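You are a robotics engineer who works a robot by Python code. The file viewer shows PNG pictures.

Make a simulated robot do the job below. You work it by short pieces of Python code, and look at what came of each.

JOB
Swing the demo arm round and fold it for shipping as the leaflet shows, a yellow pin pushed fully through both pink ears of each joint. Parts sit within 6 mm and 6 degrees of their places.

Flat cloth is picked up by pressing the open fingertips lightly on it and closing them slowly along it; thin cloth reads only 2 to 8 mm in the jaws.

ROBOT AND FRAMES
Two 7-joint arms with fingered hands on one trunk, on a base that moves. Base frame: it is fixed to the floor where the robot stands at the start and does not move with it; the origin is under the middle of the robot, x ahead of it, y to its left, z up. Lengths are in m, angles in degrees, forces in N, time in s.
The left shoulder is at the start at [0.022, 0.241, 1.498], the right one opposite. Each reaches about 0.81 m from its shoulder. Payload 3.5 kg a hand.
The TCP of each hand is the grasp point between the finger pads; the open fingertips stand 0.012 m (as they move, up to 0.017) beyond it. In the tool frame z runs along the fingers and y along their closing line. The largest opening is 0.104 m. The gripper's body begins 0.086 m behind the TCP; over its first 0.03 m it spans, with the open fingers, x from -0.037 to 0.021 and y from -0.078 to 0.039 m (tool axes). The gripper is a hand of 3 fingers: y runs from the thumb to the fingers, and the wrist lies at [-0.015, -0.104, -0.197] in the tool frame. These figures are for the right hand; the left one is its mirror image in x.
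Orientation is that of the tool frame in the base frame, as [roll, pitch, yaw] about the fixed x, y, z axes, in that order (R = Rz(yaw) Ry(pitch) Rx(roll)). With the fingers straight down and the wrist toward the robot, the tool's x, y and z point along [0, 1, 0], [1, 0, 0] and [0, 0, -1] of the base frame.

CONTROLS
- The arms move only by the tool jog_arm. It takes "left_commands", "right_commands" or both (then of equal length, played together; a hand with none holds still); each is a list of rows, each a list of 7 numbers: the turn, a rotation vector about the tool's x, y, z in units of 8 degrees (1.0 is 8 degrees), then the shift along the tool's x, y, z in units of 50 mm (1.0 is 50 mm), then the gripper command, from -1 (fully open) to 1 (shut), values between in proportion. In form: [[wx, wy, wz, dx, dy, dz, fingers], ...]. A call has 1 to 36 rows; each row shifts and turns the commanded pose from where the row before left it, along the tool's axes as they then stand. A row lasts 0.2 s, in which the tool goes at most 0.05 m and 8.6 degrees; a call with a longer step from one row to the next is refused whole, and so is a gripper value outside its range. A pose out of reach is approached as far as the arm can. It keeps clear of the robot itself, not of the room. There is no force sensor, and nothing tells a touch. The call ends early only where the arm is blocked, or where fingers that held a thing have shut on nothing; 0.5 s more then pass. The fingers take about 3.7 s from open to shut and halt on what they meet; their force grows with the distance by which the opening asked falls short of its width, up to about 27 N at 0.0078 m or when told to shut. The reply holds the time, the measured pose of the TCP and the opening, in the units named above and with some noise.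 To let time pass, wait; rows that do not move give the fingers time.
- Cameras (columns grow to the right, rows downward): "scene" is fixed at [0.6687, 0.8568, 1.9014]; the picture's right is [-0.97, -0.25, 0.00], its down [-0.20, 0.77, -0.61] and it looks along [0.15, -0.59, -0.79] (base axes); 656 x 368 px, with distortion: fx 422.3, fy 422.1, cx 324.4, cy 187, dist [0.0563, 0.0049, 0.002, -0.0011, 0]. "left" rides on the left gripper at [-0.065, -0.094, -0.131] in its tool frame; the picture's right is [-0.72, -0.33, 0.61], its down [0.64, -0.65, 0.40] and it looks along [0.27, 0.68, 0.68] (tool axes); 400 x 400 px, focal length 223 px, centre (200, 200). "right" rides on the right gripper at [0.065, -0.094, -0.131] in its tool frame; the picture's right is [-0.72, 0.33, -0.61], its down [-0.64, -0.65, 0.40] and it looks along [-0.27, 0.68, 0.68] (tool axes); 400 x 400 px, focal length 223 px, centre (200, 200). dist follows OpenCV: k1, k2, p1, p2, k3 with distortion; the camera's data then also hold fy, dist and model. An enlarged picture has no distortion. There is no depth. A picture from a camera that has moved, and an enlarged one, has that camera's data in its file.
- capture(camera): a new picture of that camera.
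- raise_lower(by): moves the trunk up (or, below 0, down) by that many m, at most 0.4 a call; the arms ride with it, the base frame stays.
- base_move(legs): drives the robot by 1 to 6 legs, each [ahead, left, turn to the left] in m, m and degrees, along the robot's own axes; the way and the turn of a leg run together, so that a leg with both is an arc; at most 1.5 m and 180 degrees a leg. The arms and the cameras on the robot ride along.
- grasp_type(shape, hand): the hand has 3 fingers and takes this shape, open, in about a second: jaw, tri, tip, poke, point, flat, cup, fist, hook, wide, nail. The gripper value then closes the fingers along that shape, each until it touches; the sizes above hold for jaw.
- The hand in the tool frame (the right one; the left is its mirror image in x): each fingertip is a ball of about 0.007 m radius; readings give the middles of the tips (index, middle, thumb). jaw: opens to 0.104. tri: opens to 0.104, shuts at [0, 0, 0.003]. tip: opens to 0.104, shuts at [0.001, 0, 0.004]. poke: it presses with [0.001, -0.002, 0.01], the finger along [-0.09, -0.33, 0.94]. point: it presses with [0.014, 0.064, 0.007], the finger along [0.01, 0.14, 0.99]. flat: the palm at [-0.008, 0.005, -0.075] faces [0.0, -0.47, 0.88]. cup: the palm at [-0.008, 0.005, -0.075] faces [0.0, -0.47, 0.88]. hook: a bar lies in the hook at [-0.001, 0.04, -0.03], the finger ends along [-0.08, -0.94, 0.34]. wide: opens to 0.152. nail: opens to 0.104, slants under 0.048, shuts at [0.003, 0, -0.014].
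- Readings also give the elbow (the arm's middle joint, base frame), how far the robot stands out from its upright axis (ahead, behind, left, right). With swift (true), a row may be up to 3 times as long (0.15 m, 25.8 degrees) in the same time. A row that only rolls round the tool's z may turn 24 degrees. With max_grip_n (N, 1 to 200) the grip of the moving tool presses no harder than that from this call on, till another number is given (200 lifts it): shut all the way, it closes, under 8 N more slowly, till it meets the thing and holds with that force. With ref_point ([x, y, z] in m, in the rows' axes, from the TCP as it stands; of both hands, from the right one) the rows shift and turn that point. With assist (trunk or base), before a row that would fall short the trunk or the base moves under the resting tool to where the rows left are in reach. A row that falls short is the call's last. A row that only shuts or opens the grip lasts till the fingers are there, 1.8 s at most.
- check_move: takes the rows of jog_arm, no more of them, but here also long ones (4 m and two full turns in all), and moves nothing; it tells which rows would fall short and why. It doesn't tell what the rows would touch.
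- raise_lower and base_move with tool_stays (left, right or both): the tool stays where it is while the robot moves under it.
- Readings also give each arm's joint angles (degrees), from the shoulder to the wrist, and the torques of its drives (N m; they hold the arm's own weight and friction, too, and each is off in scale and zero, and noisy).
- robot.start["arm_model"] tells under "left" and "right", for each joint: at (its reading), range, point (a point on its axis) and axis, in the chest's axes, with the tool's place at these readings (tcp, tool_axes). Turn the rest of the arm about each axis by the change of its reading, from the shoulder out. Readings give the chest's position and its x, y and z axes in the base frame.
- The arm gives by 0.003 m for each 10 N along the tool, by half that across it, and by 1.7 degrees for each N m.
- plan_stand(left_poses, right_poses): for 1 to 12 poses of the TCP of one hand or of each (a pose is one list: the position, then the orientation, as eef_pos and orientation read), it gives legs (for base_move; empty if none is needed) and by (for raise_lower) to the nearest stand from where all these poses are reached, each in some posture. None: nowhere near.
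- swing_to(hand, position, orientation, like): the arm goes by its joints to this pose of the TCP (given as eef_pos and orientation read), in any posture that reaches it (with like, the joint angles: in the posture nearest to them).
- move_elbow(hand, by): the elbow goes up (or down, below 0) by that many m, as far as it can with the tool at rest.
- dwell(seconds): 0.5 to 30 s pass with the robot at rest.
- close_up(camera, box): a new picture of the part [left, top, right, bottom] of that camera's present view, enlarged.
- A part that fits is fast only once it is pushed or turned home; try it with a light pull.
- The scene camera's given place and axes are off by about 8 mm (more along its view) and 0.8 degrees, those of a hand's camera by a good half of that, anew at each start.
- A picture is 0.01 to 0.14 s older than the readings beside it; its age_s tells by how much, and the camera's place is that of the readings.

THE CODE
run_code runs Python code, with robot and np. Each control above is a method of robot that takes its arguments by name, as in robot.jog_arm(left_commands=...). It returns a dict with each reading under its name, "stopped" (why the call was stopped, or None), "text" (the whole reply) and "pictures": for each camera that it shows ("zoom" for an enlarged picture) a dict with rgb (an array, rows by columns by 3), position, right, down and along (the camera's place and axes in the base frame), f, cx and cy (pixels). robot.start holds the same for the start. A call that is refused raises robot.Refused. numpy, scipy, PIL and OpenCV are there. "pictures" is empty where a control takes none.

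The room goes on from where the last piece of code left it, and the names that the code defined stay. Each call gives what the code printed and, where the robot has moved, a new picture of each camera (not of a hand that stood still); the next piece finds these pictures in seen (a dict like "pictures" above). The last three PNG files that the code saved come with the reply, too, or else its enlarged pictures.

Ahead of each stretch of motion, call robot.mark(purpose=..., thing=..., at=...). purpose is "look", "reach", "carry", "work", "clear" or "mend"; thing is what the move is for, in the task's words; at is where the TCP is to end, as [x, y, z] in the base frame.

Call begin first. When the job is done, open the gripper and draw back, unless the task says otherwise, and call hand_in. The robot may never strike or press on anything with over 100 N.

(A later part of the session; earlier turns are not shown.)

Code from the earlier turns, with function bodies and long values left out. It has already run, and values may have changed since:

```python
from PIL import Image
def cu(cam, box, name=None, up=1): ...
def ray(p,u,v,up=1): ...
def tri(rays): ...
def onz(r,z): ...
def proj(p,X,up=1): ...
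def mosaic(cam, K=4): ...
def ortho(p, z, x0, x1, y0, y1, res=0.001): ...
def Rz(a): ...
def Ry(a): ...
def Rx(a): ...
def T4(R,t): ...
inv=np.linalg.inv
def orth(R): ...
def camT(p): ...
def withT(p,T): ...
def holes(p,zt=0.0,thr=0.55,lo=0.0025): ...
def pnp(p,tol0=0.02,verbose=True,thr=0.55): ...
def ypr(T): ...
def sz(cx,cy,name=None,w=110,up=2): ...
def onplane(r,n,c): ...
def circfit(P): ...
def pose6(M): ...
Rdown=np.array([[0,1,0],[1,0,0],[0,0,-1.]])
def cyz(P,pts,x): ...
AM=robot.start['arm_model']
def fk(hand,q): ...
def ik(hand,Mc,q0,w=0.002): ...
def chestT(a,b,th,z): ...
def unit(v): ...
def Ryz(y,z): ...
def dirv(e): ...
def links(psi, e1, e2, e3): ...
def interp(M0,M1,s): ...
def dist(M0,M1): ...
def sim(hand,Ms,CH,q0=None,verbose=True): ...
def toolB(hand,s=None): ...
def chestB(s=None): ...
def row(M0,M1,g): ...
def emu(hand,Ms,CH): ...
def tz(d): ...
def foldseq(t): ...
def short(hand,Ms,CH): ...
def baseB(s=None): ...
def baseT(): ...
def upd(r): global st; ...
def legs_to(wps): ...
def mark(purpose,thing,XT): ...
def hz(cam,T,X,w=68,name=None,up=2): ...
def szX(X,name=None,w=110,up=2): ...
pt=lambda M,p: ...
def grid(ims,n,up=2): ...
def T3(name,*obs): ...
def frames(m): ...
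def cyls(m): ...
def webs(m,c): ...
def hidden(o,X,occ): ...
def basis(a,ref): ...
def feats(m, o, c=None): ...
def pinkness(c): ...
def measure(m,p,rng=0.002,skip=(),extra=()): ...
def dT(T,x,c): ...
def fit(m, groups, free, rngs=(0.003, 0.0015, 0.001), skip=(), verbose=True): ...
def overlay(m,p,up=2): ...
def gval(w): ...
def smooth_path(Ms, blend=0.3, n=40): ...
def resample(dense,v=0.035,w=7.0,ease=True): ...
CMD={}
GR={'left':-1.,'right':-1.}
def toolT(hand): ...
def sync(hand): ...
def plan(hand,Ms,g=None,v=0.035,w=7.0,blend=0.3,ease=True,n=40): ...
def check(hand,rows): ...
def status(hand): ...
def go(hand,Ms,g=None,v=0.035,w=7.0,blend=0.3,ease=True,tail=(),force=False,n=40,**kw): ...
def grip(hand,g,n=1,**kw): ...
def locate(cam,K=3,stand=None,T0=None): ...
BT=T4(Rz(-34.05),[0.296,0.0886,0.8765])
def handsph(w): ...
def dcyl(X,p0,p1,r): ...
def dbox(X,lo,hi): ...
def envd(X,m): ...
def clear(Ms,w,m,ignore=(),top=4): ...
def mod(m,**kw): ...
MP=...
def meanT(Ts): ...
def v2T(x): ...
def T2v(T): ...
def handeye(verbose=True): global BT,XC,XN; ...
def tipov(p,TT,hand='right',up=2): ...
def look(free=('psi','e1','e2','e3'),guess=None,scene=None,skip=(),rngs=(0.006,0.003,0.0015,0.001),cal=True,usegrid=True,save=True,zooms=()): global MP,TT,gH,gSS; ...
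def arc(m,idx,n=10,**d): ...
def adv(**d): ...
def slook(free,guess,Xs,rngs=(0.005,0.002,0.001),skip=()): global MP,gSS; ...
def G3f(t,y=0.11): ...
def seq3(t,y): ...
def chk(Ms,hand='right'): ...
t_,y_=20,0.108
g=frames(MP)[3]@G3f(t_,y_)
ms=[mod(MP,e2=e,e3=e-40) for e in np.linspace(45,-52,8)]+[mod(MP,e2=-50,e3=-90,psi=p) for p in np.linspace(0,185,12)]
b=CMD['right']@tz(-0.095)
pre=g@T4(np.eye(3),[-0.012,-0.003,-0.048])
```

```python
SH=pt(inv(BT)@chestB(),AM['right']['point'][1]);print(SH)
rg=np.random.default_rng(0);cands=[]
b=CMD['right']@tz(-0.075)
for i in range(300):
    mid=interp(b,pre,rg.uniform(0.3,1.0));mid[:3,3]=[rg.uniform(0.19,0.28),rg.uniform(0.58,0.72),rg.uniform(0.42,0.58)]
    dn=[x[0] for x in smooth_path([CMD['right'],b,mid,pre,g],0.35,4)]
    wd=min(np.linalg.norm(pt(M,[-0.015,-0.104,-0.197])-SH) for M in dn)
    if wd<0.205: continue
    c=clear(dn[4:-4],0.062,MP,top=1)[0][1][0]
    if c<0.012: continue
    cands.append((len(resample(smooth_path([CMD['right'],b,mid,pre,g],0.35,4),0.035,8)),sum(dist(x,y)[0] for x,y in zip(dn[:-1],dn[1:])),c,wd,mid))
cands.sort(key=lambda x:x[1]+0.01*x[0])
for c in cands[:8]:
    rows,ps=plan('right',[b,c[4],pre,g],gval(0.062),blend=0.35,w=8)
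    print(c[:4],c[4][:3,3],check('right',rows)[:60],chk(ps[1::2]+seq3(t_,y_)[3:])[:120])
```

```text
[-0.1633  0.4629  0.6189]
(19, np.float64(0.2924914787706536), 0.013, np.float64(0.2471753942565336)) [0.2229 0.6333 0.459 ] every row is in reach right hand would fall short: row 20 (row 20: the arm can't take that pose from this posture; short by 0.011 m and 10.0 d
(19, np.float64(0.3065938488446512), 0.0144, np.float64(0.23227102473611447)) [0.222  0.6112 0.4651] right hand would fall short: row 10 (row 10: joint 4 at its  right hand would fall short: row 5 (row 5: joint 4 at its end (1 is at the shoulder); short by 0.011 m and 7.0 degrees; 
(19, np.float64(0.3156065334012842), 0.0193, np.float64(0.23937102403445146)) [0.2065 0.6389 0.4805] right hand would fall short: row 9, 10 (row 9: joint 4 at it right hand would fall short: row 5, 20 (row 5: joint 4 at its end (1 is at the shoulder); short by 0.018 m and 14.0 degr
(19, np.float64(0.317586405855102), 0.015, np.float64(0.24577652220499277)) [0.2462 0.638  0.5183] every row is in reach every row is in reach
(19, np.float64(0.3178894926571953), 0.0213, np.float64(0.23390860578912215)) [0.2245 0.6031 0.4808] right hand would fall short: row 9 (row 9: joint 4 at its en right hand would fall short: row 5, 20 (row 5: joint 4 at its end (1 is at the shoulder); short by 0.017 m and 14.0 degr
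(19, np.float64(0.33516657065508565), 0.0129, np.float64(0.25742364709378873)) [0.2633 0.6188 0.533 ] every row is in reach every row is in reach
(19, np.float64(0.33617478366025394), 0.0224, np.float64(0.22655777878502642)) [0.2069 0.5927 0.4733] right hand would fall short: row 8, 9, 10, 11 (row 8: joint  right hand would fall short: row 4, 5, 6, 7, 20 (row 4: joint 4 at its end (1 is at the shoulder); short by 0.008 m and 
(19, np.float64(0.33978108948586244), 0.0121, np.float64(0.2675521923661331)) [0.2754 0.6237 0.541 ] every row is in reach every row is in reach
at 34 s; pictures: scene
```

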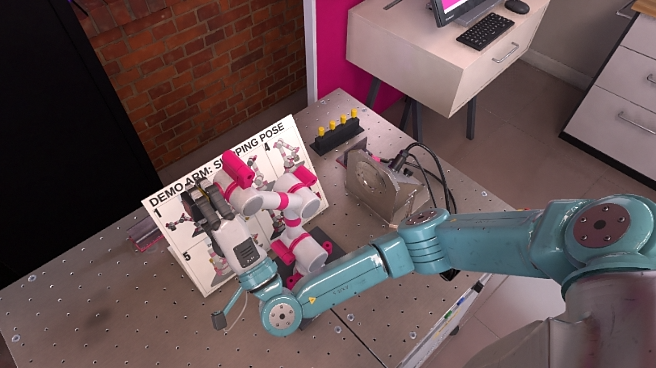

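```python
mid=cands[3][4].copy();mid[2,3]+=0.004
mark('reach','demo arm (forearm)',g)
go('right',[b,mid,pre,g],gval(0.062),blend=0.35,w=7.5,v=0.026)
look()
```

```text
t 38.3 TCP [0.2866 0.6253 0.4012] dev mm [-3.3  0.9 -2. ] deg [0.1  0.12 0.06] open 0.062
  q [29.3, 63.1, -23.3, 98.0, 85.3, -56.2, 50.3] tau [9.16, 7.66, 6.07, 2.29, 0.17, 0.76, 0.02] tips [[0.0061, 0.038, 0.0033], [-0.011, 0.0381, 0.0047], [-0.0004, -0.0388, 0.0024]] trunk [-0.592, 0.162]
holes 73
n [[189, 170, 94], [277]] median res 0.48
psi -0.31(0.02), e1 90.47(0.01), e2 45.29(0.01), e3 5.23(0.08)
tool by cam vs cmd [ 0.04  0.21 -0.04 -2.92  0.82 -0.91]  vs reading [-0.06  0.09 -0.1   0.33 -0.05  1.07]
errors: turret -180.52 shoulder 0.47 elbow 94.82 wrist -0.06
at 38 s; pictures: scene, right, a.png, b.png
```

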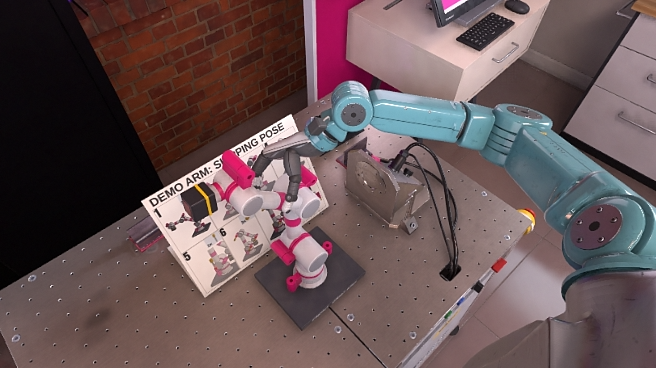

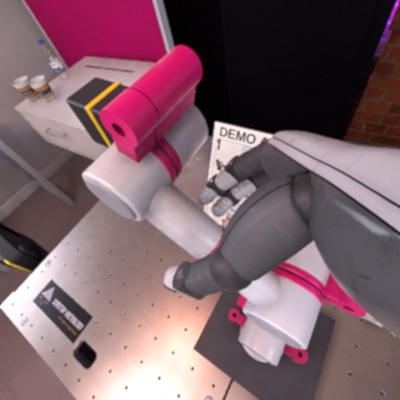

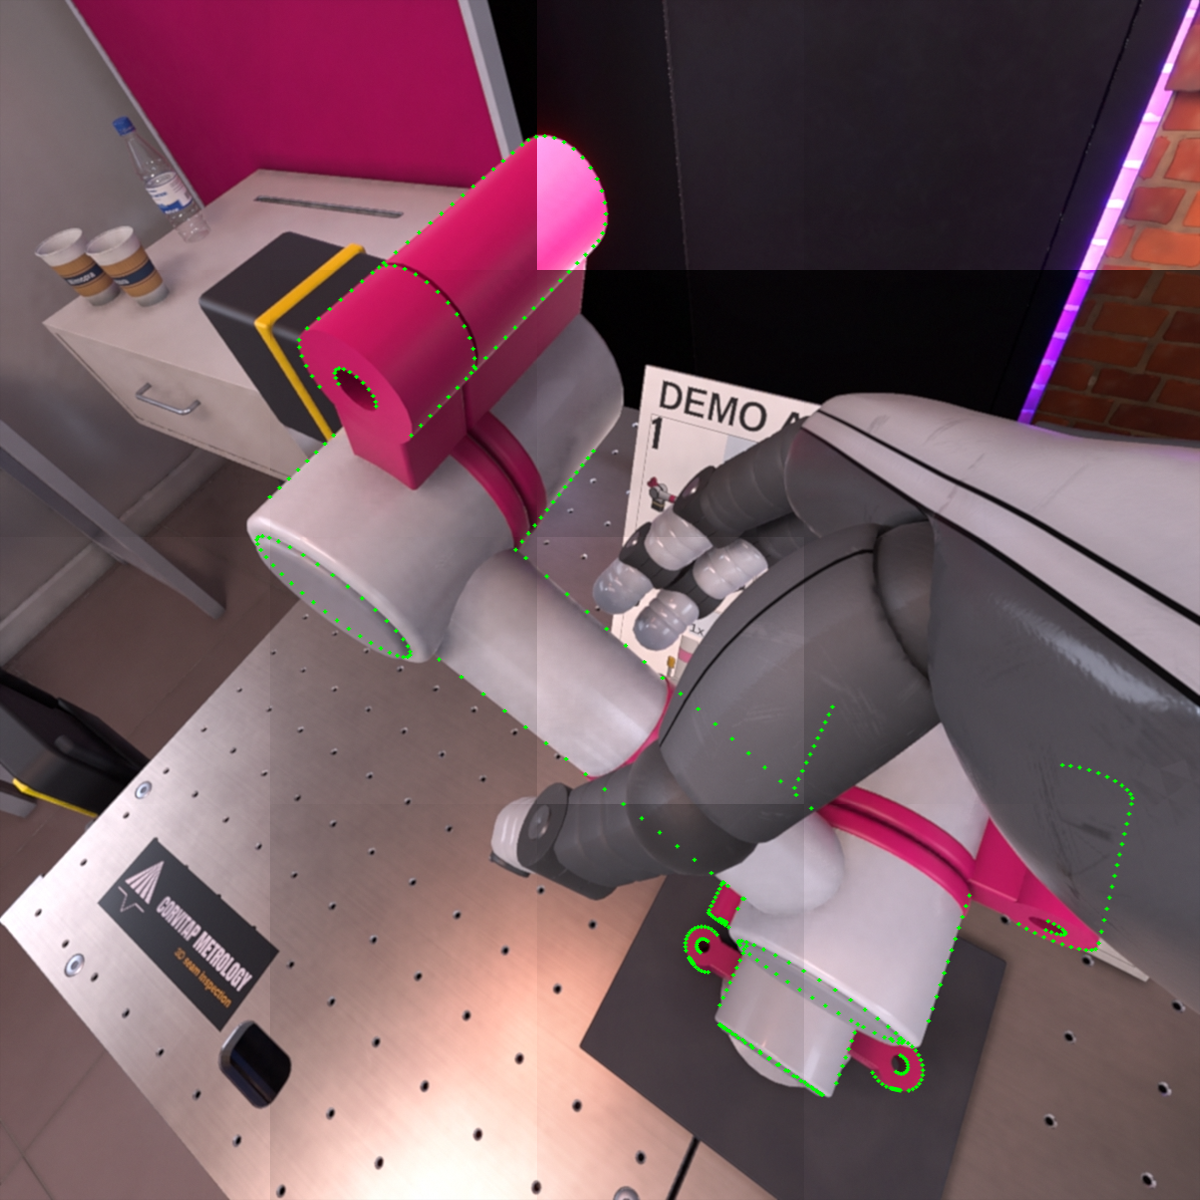

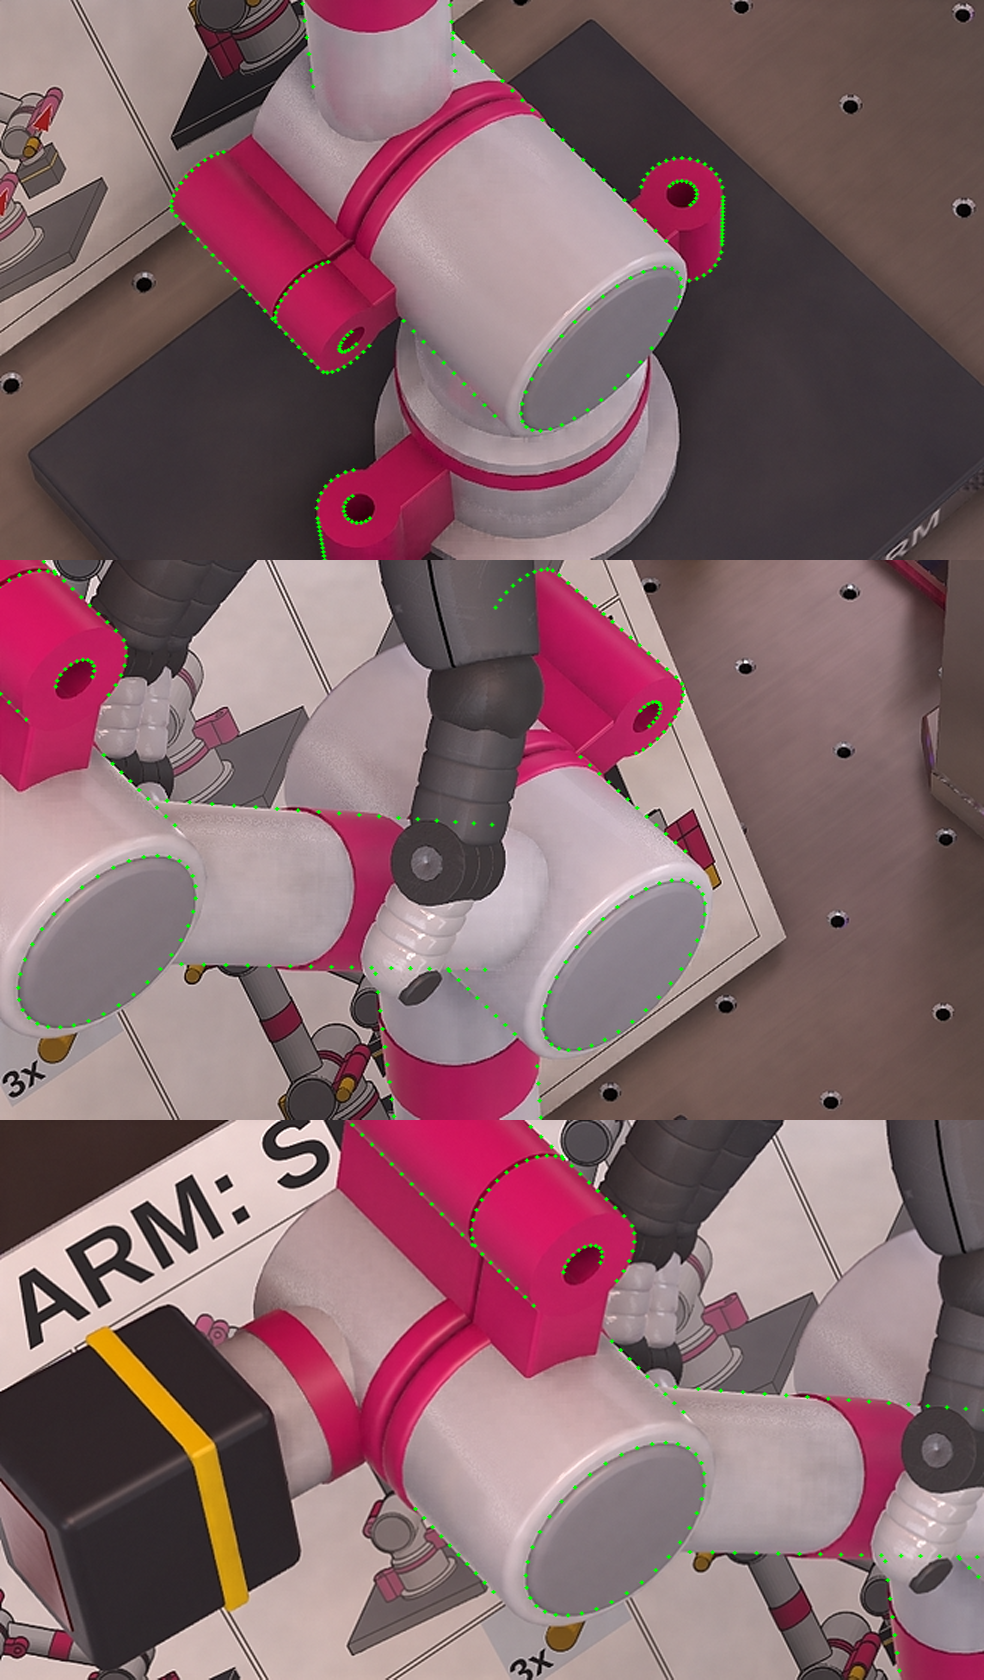

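```python
handeye(False);TT=gH['T']@inv(XC['right']);CMD['right']=TT.copy()
g=frames(MP)[3]@G3f(t_,y_);print(T2v(inv(TT)@g).round(2))
go('right',[g],gval(0.05),v=0.01,tail=[1])
mark('work','demo arm: fold the elbow (step 3)',arc(MP,3,e2=-95)[-1])
go('right',arc(MP,3,e2=-30),v=0.012,w=6,blend=0,n=4)
look(guess=adv(e2=-28,e3=-28),rngs=(0.01,0.005,0.002,0.001))
```

```text
[-0.1  -0.2   0.08  2.83 -0.81  0.92]
t 40.6 TCP [0.2857 0.6304 0.4023] dev mm [1.2 0.9 1.1] deg [ 0.14 -0.06  0.08] open 0.0207
  q [29.7, 62.7, -23.7, 98.3, 84.6, -56.4, 51.1] tau [10.72, 7.87, 7.24, 2.34, 0.47, 0.82, 0.03] tips [[0.0064, 0.0166, 0.0047], [-0.0111, 0.0183, 0.0032], [0.0008, -0.0206, 0.0034]] trunk [-0.592, 0.162]
t 42.3 TCP [0.2862 0.6575 0.3553] dev mm [ 1.   0.4 -1.2] deg [ 0.21  0.1  -0.06] open 0.0203
  q [51.3, 48.5, -43.0, 93.7, 58.2, -84.2, 61.9] tau [11.13, 3.96, 4.42, 1.44, -0.17, -0.16, -0.07] tips [[0.0036, 0.0175, 0.0046], [-0.0108, 0.0165, 0.0041], [-0.0011, -0.0206, 0.0027]] trunk [-0.592, 0.162]
holes 75
n [[191, 110, 134], [322]] median res 0.56
psi -0.34(0.01), e1 90.45(0.01), e2 17.70(0.02), e3 -22.36(0.05)
tool by cam vs cmd [ 0.15  0.34 -0.24  1.15  0.11 -1.61]  vs reading [-0.06  0.24 -0.18  0.16 -0.33 -0.4 ]
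errors: turret -180.55 shoulder 0.45 elbow 67.25 wrist -0.06
at 42 s; pictures: scene, right, a.png, b.png
```

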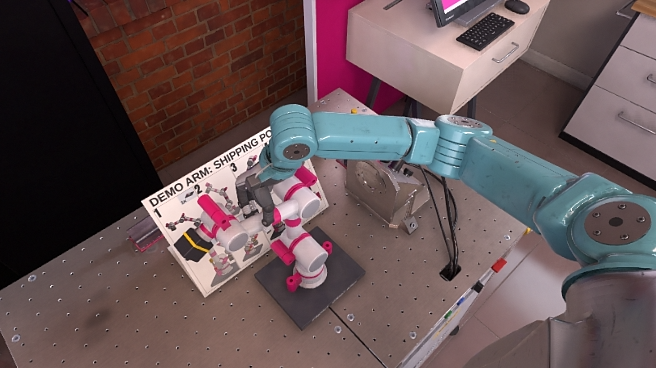

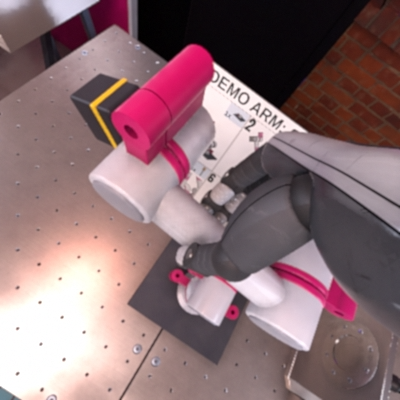

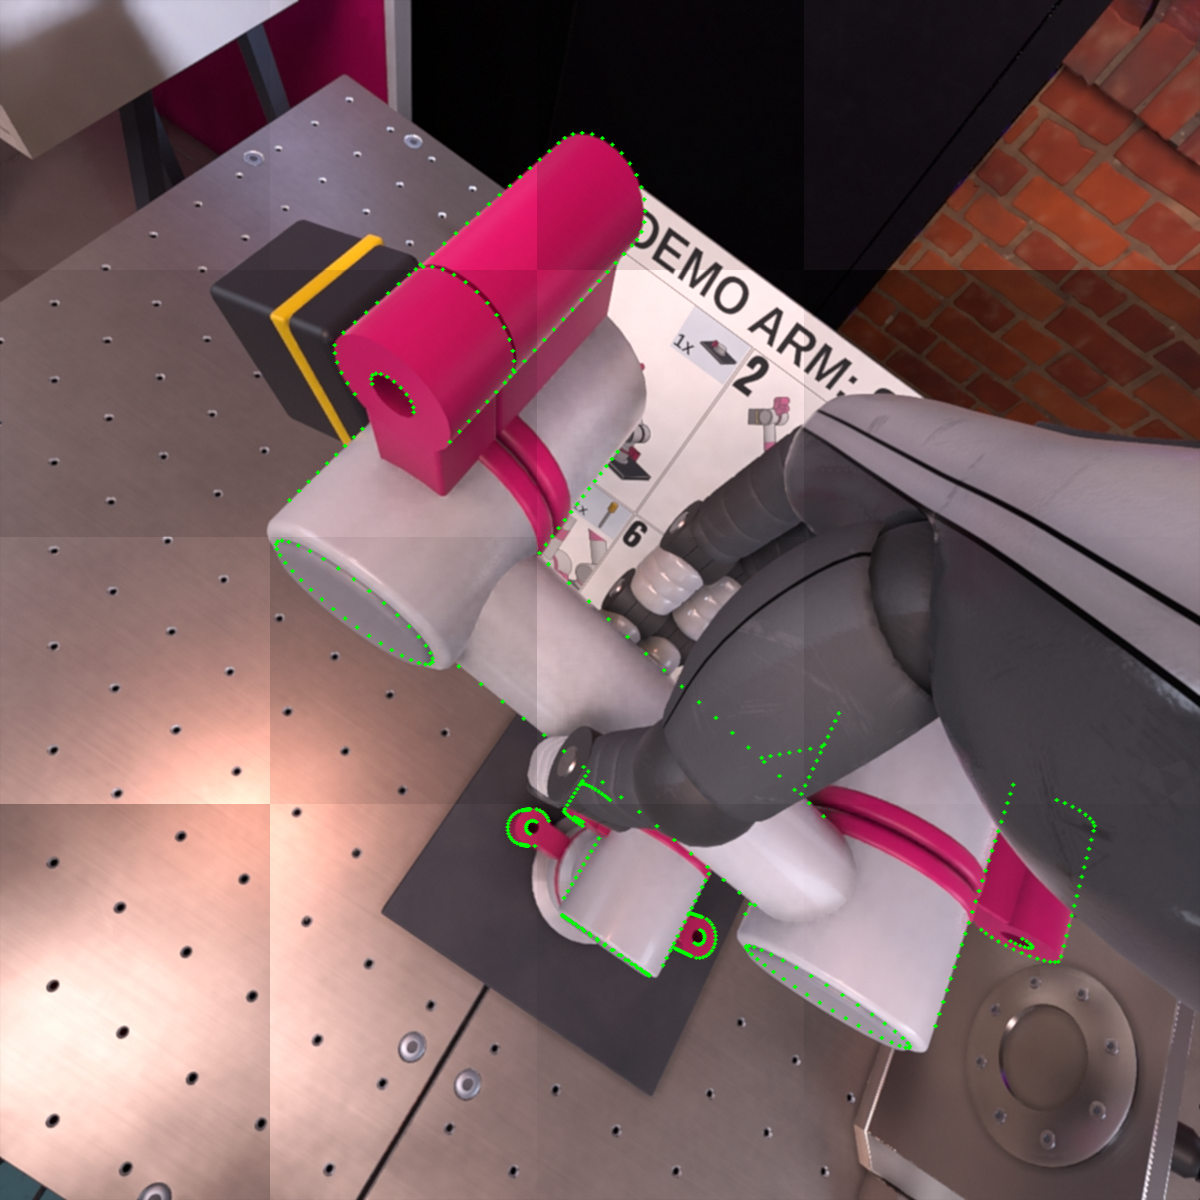

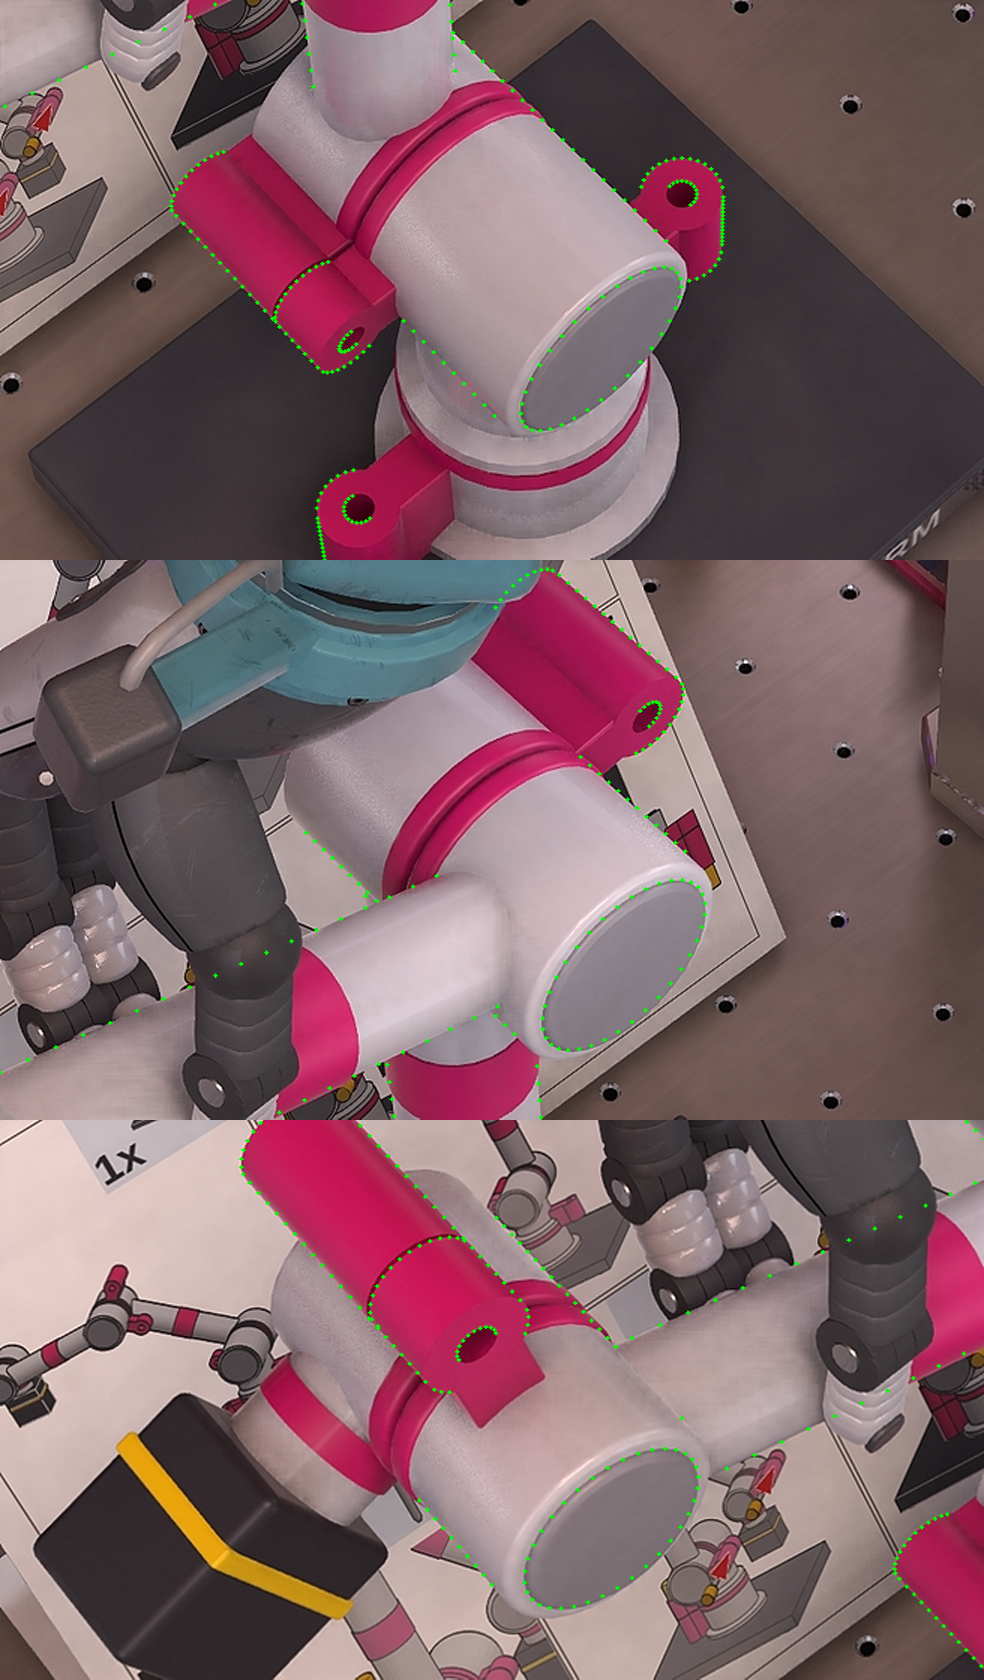

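```python
print(chk(arc(MP,3,e2=-69)))
go('right',arc(MP,3,n=16,e2=-64),v=0.014,w=7,blend=0,n=4)
look(guess=adv(e2=-63.3,e3=-63.3),rngs=(0.008,0.004,0.002,0.001))
```

```text
every row is in reach
t 44.8 TCP [0.2852 0.6263 0.2452] dev mm [ 1.  -0.8 -2.1] deg [ 0.4  -0.32 -0.31] open 0.0203
  q [64.3, 8.8, -78.1, 35.4, 27.5, -103.8, 49.1] tau [14.78, 2.36, 1.58, 0.3, -1.05, -0.99, -0.02] tips [[0.0036, 0.0175, 0.0046], [-0.0108, 0.0165, 0.0041], [-0.0011, -0.0206, 0.0027]] trunk [-0.592, 0.162]
holes 24
n [[118, 104, 130], [215]] median res 0.43
psi -0.38(0.02), e1 90.40(0.01), e2 -45.34(0.04), e3 -85.42(0.12)
tool by cam vs cmd [ 0.48 -0.01 -0.4   0.96 -1.01 -3.38]  vs reading [ 0.08  0.31 -0.09 -0.09 -0.25 -1.27]
errors: turret -180.59 shoulder 0.40 elbow 4.26 wrist -0.07
at 45 s; pictures: scene, right, a.png, b.png
```

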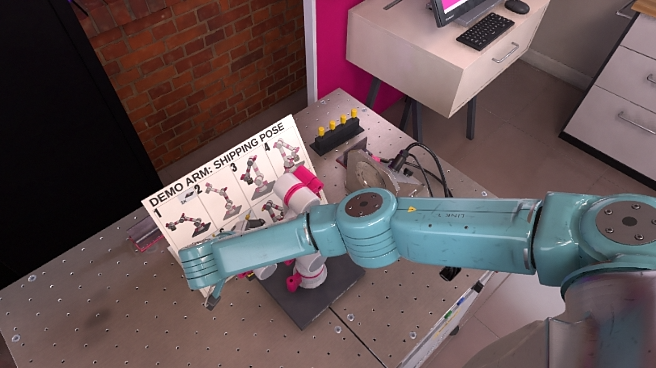

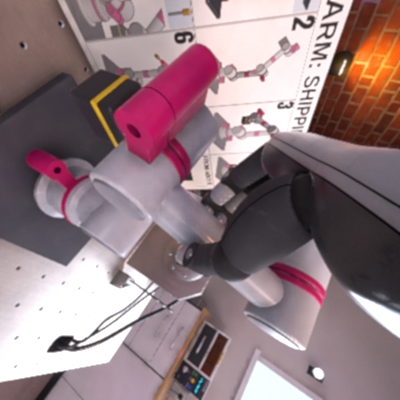

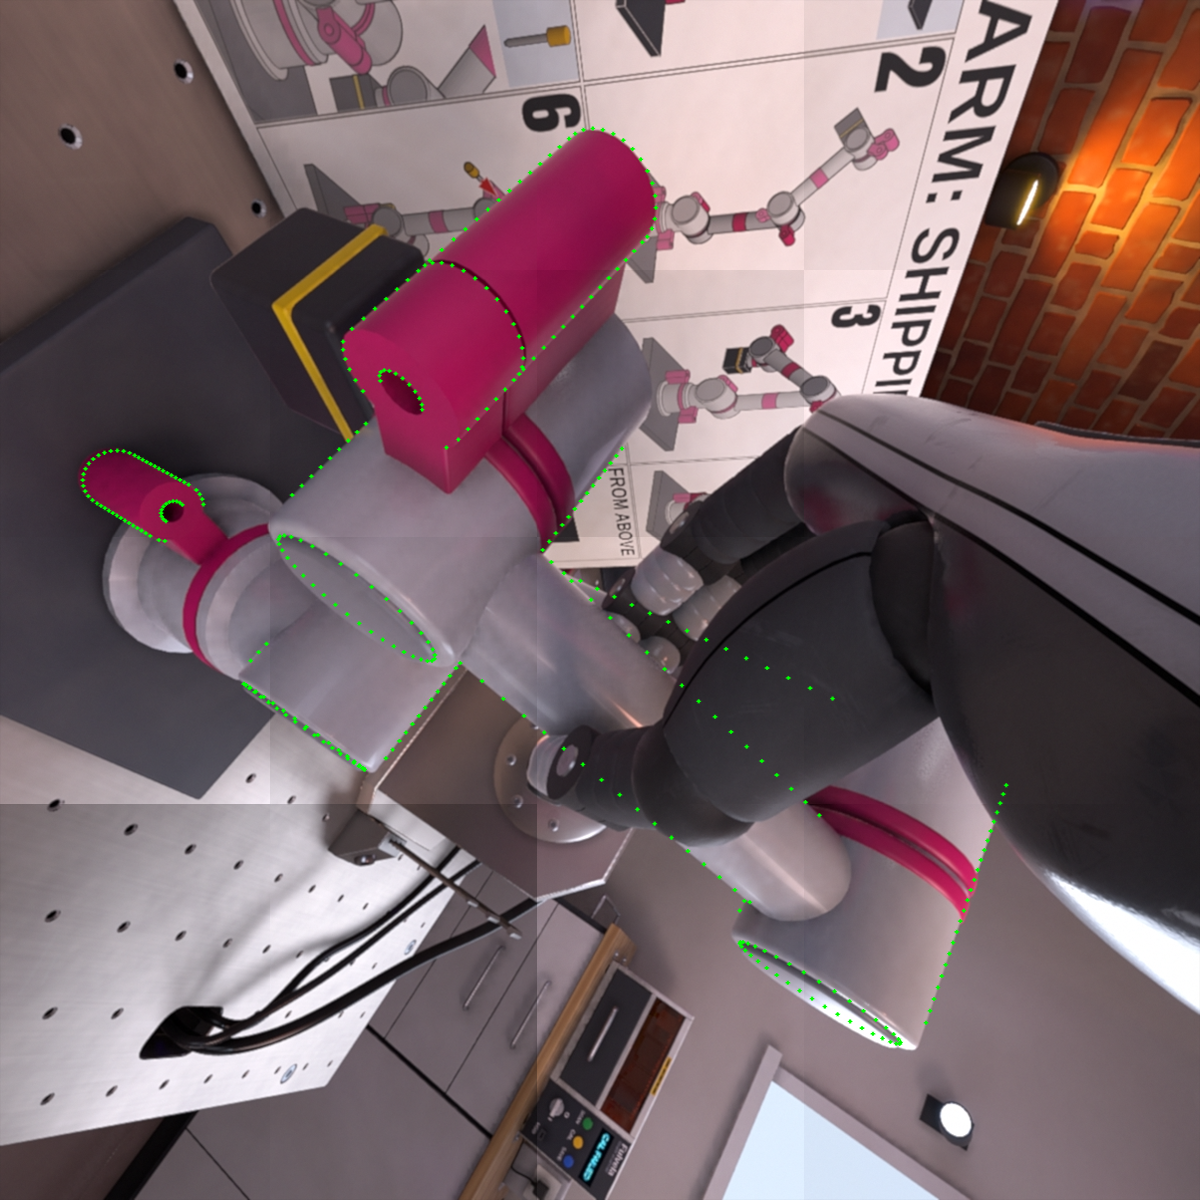

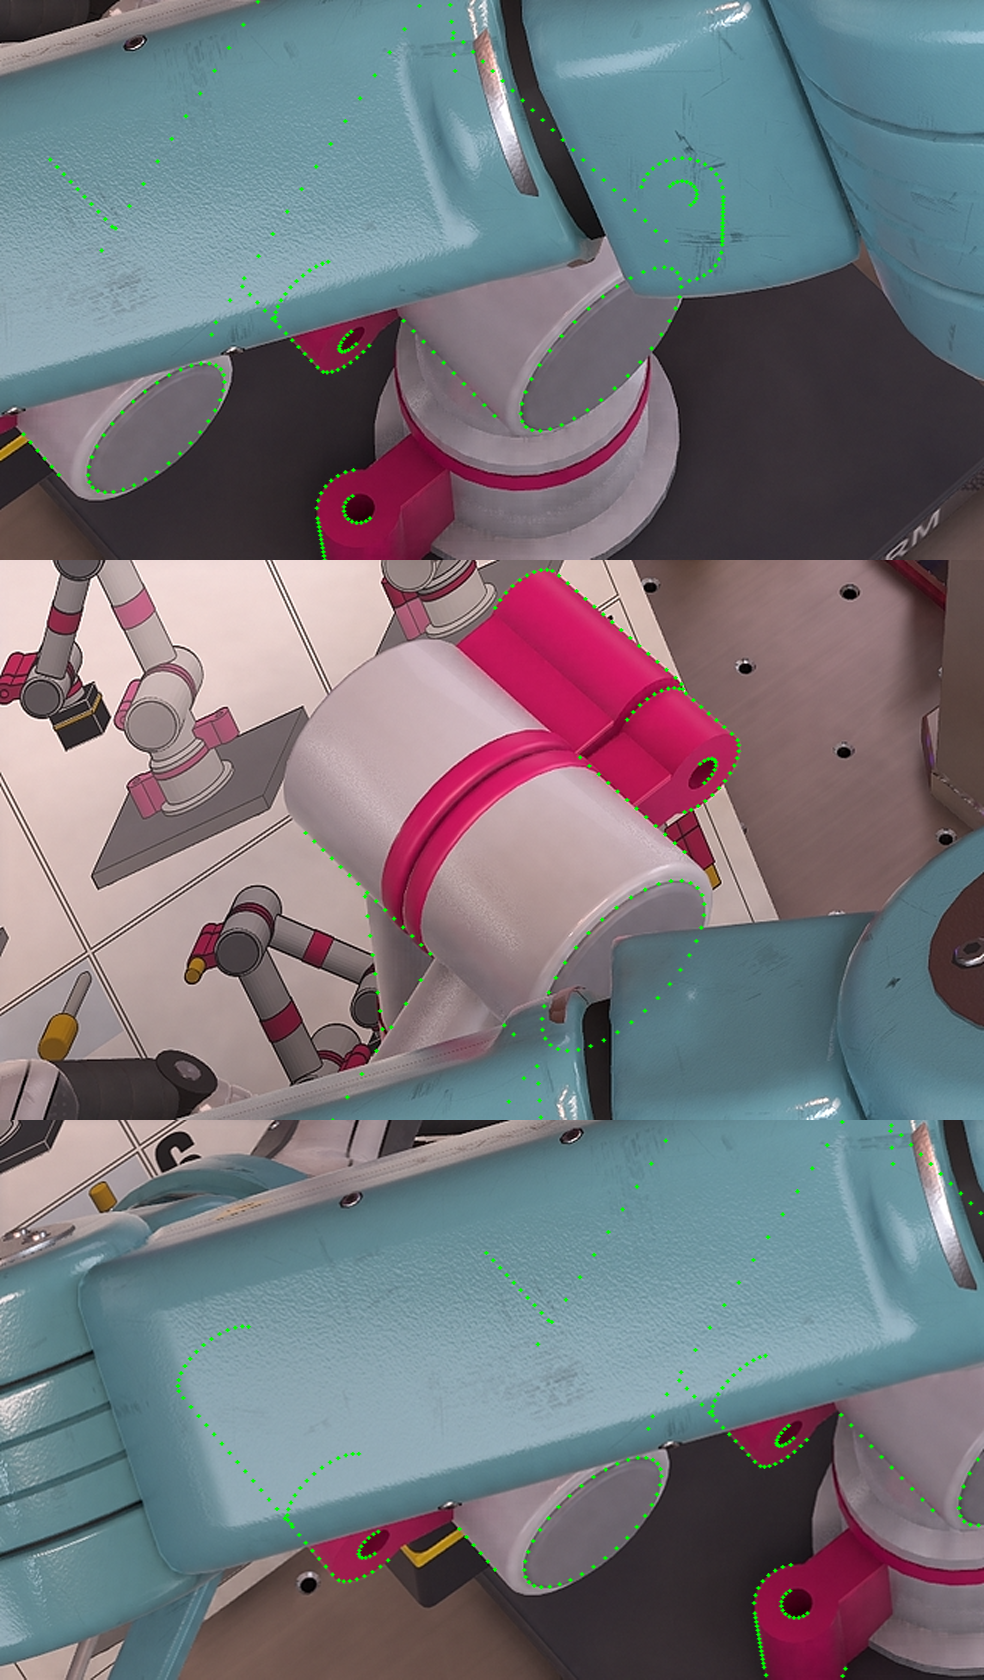

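```python
go('right',arc(MP,3,n=3,e2=-4.2),v=0.004,w=3,blend=0,n=4)
look(guess=adv(e2=-4.1,e3=-4.1),save=False,skip=('t1','t2_sil_x'))
Image.fromarray(overlay(MP,gSS['pics'][1])).save('a.png')
print(T2v(inv(frames(MP)[3]@G3f(t_,y_))@TT).round(2),T2v(inv(frames(MP)[3]@G3f(t_,y_))@CMD['right']).round(2))
```

```text
t 46.0 TCP [0.2841 0.6213 0.2415] dev mm [ 0.5 -2.3 -3.4] deg [-0.05 -0.09 -0.29] open 0.0202
  q [64.1, 4.4, -80.1, 26.9, 25.7, -101.8, 47.0] tau [14.83, 2.28, 0.75, -0.93, -1.25, -1.31, -0.02] tips [[0.0036, 0.0175, 0.0046], [-0.0111, 0.0181, 0.0036], [-0.0002, -0.0206, 0.0029]] trunk [-0.592, 0.162]
holes 23
n [[54, 113, 56], [208]] median res 0.45
psi -0.41(0.03), e1 90.42(0.01), e2 -49.01(0.04), e3 -89.10(0.10)
tool by cam vs cmd [-0.02  0.05 -0.52  0.73 -1.56 -4.21]  vs reading [ 0.02  0.14 -0.24  0.23  0.76 -0.85]
errors: turret -180.62 shoulder 0.42 elbow 0.58 wrist -0.10
[-0.05 -3.64  0.74  0.66  0.87  2.86] [-0.04 -3.7   1.27 -0.37  2.41  7.01]
at 46 s; pictures: scene, right, a.png
```

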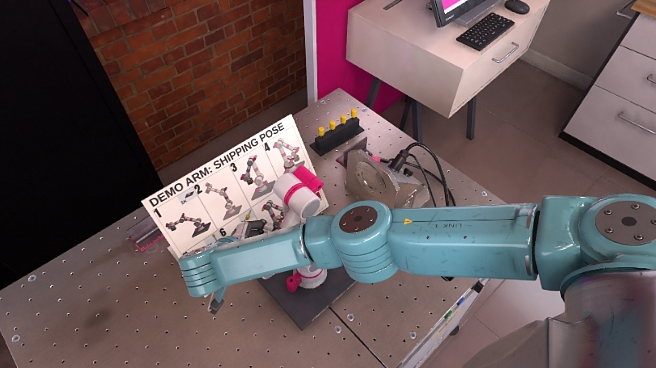

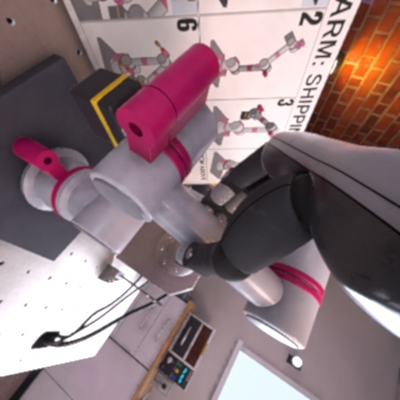

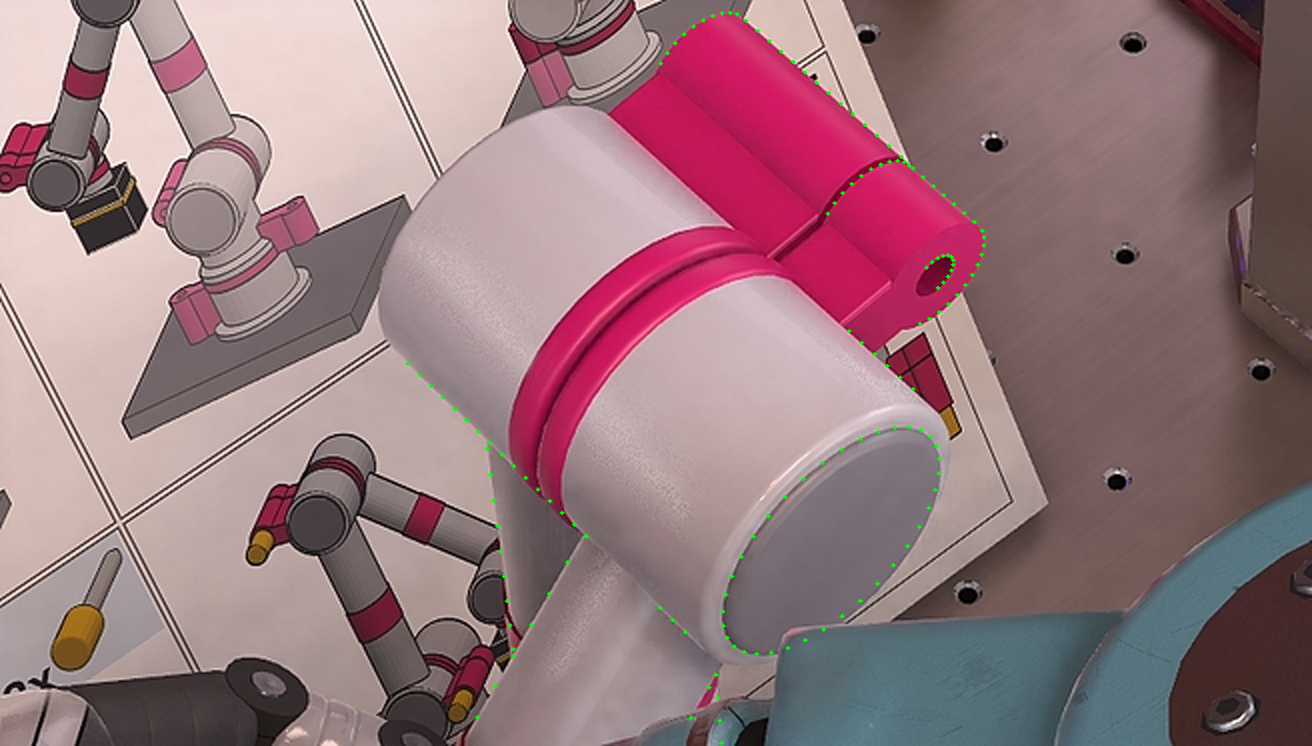

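```python
go('right',arc(MP,3,n=1,e2=-0.55),v=0.004,w=3,blend=0,n=4)
MP.update(adv(e2=-0.5,e3=-0.5))
def swing(dpsi,dG=np.zeros(6),n=18,ramp=0.15):
    Gp=inv(frames(MP)[3])@CMD['right']
    return [frames(mod(MP,psi=MP['psi']+dpsi*s))[3]@Gp@v2T(np.array(dG)*min(1,s/ramp)) for s in np.linspace(0,1,n+1)[1:]]
dG=[0,1.5,-0.6,0.3,-1.2,-3.2]
print(chk(swing(186,dG,30,0.03)))
mark('work','demo arm: swing round (step 4)',swing(180,dG)[-1])
go('right',swing(40,dG,10,0.1),v=0.014,w=7,blend=0,n=4)
look(guess=adv(psi=38),rngs=(0.008,0.004,0.002,0.001))
print(T2v(inv(frames(MP)[3]@G3f(t_,y_))@TT).round(2),T2v(inv(frames(MP)[3]@G3f(t_,y_))@CMD['right']).round(2))
```

```text
t 46.3 TCP [0.284  0.6212 0.2413] dev mm [ 0.5 -2.8 -4.1] deg [-0.39 -0.01 -0.5 ] open 0.0202
  q [64.0, 4.2, -80.3, 26.6, 25.5, -101.7, 47.1] tau [14.28, 1.72, 0.97, -0.8, -0.89, -1.46, -0.07] tips [[0.0036, 0.0175, 0.0046], [-0.0111, 0.0181, 0.0036], [-0.0002, -0.0214, 0.0023]] trunk [-0.592, 0.162]
every row is in reach
t 48.2 TCP [0.242  0.6097 0.2398] dev mm [-0.4  0.9  1.8] deg [ 0.06 -0.33 -0.15] open 0.0195
  q [59.6, 32.5, -92.4, 93.1, 17.8, -104.9, 46.5] tau [13.13, -0.52, 5.59, 2.89, -0.27, -1.26, -0.11] tips [[0.0052, 0.0163, 0.0035], [-0.0122, 0.0176, 0.0042], [0.0015, -0.0162, 0.0014]] trunk [-0.592, 0.162]
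holes 16
n [[54, 111, 36], [222]] median res 0.43
psi 34.09(0.02), e1 90.32(0.01), e2 -48.89(0.03), e3 -89.17(0.11)
tool by cam vs cmd [ 0.06 -0.25 -0.09 -0.66  2.28  1.71]  vs reading [ 0.01  0.07  0.07 -0.22  1.38 -0.09]
errors: turret -146.12 shoulder 0.32 elbow 0.79 wrist -0.28
[-4.21 -4.28 -2.47 -0.38 -1.94  8.48] [-4.28 -4.02 -2.4   0.29 -4.37  6.99]
at 48 s; pictures: scene, right, a.png, b.png
```

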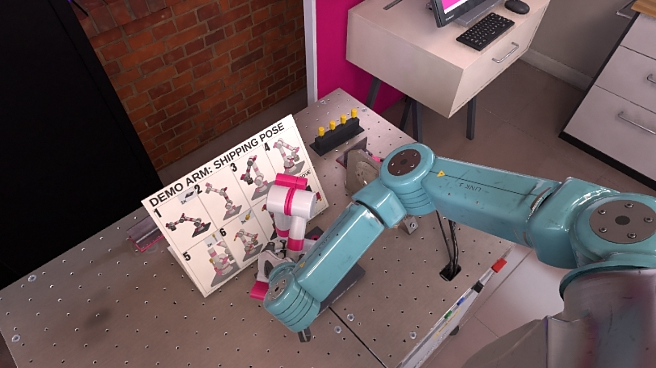

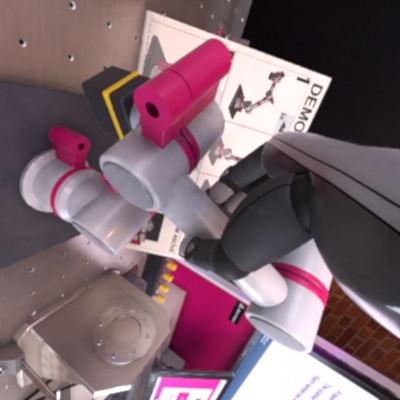

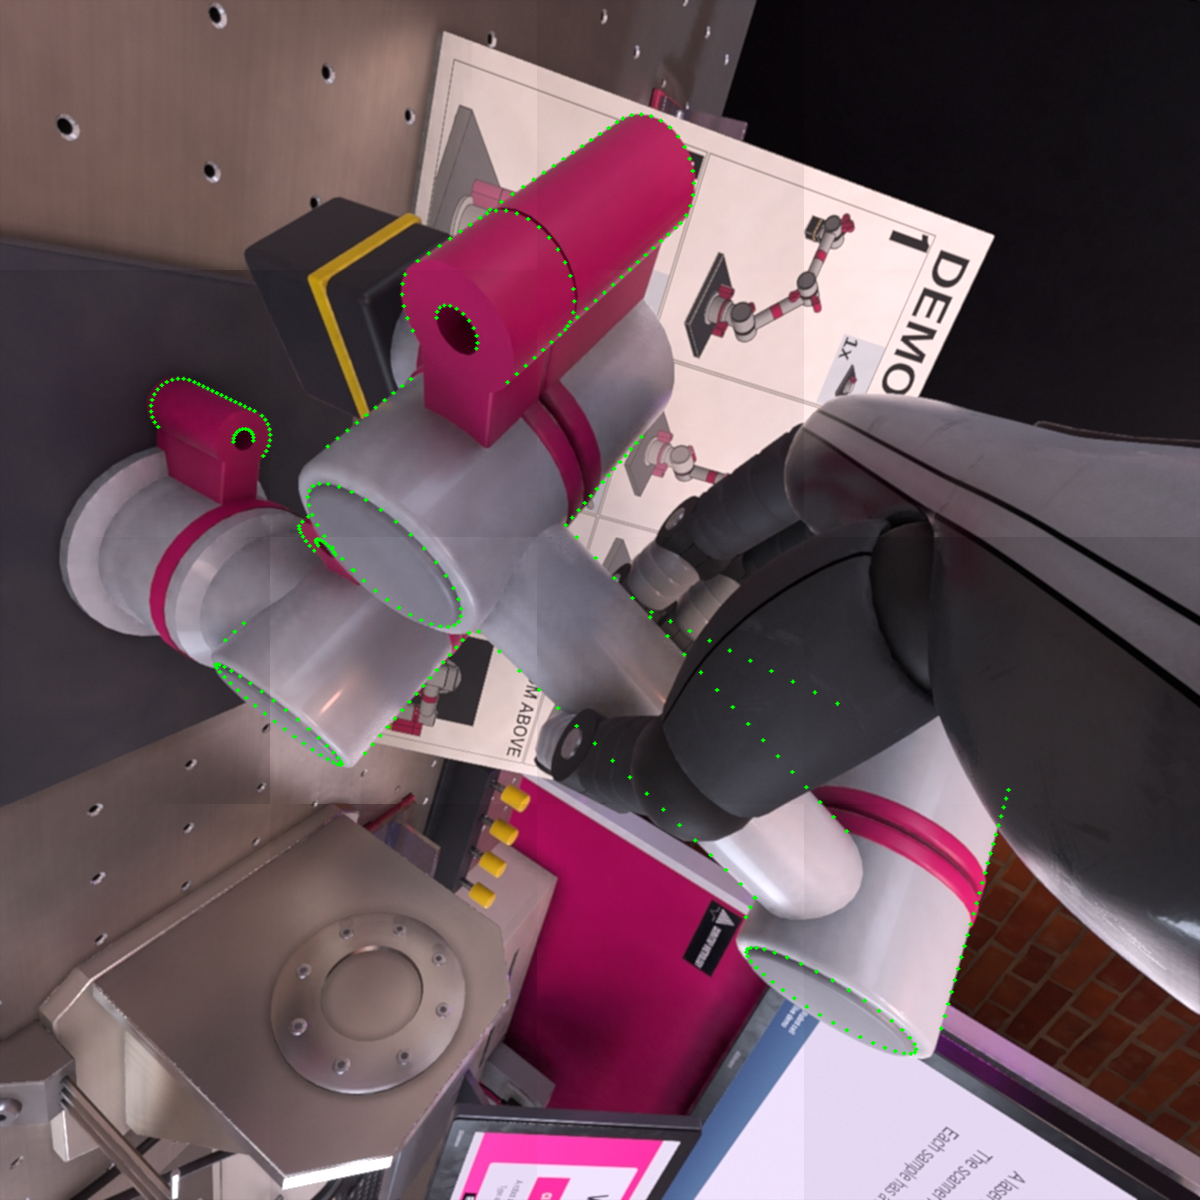

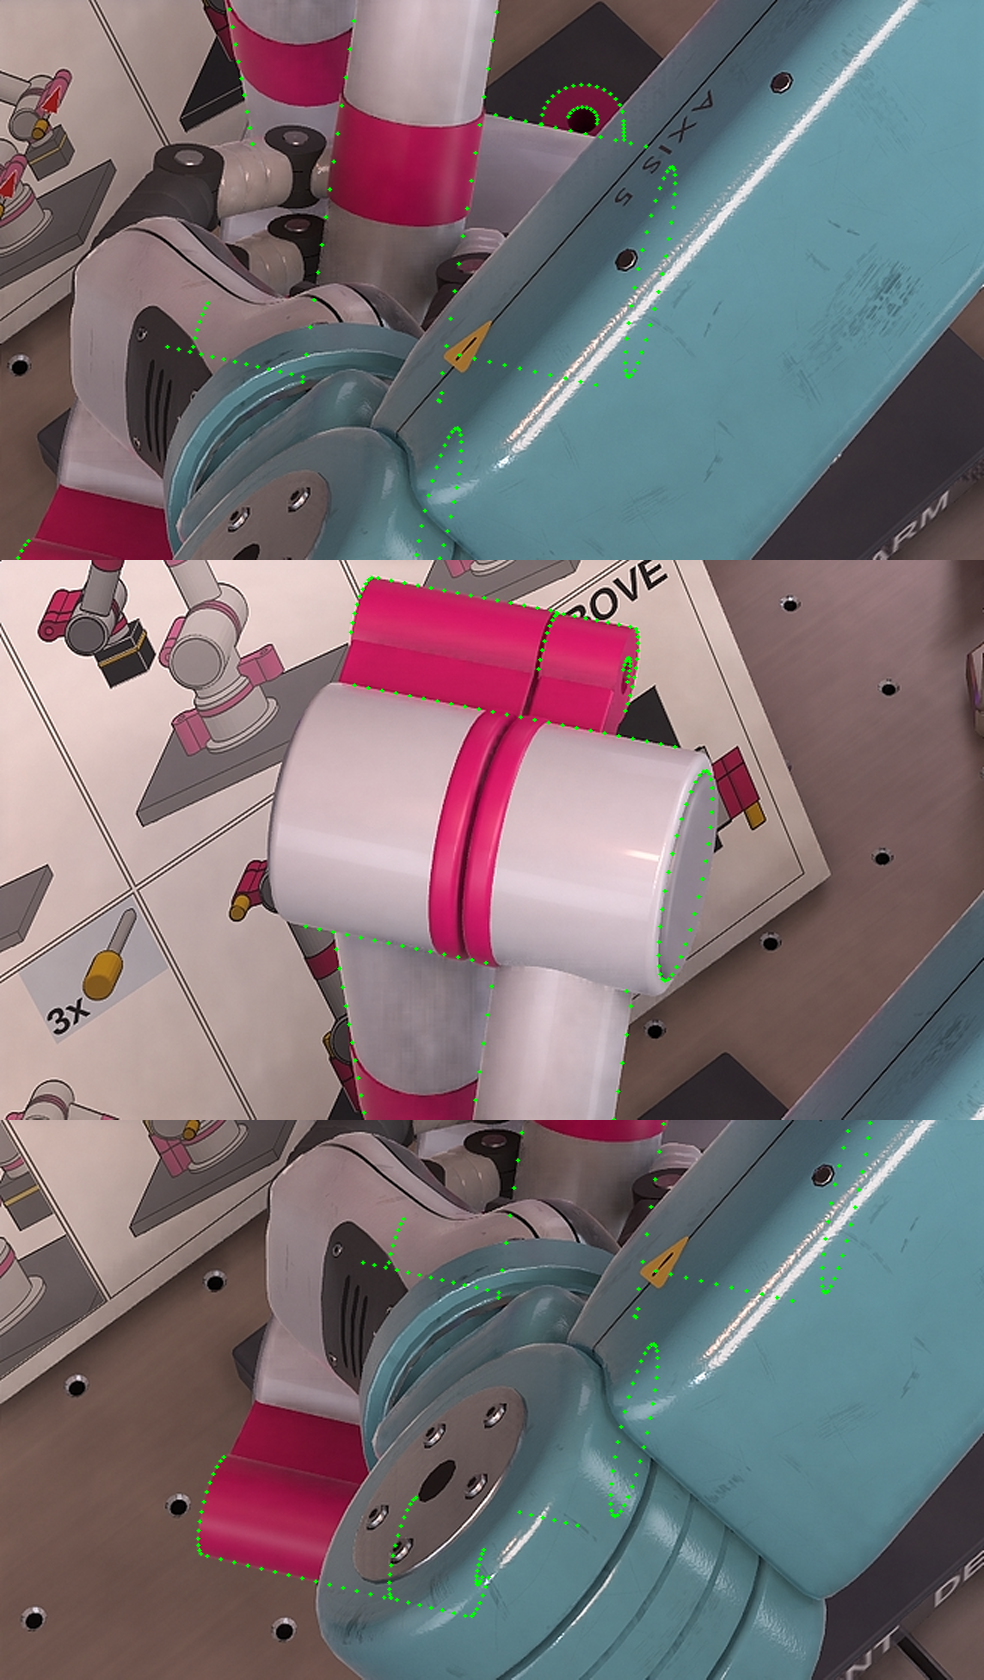

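```python
print(chk(swing(150,n=30)))
go('right',swing(90,[0,0,0,0,0.5,1.5],n=22,ramp=0.3),v=0.014,w=7.5,blend=0,n=4)
look(guess=adv(psi=89),rngs=(0.008,0.004,0.002,0.001))
print(T2v(inv(frames(MP)[3]@G3f(t_,y_))@TT).round(2),T2v(inv(frames(MP)[3]@G3f(t_,y_))@CMD['right']).round(2))
```

```text
every row is in reach
t 51.4 TCP [0.2196 0.5222 0.2397] dev mm [-0.7  1.4  0.5] deg [ 0.29 -0.06  0.27] open 0.0111
  q [56.0, 85.3, -104.5, 113.6, -70.6, -8.4, 60.8] tau [5.04, 6.15, 4.97, 1.61, -0.36, -0.39, -0.21] tips [[0.009, 0.0089, 0.0027], [-0.0107, 0.0049, 0.0022], [0.0016, -0.0082, -0.0001]] trunk [-0.592, 0.162]
holes 14
n [[188, 89, 147], [211]] median res 0.62
psi 121.62(0.02), e1 90.18(0.01), e2 -42.85(0.02), e3 -83.18(0.07)
tool by cam vs cmd [ 0.42 -0.11  0.25 -1.73  1.6   1.77]  vs reading [ 0.13 -0.05 -0.02 -1.03  0.21  1.32]
errors: turret -58.59 shoulder 0.18 elbow 6.98 wrist -0.33
[ -5.51 -10.45  -1.83  -3.35  -0.58  21.62] [ -5.9  -10.34  -2.12  -1.41  -2.41  20.36]
at 51 s; pictures: scene, right, a.png, b.png
```

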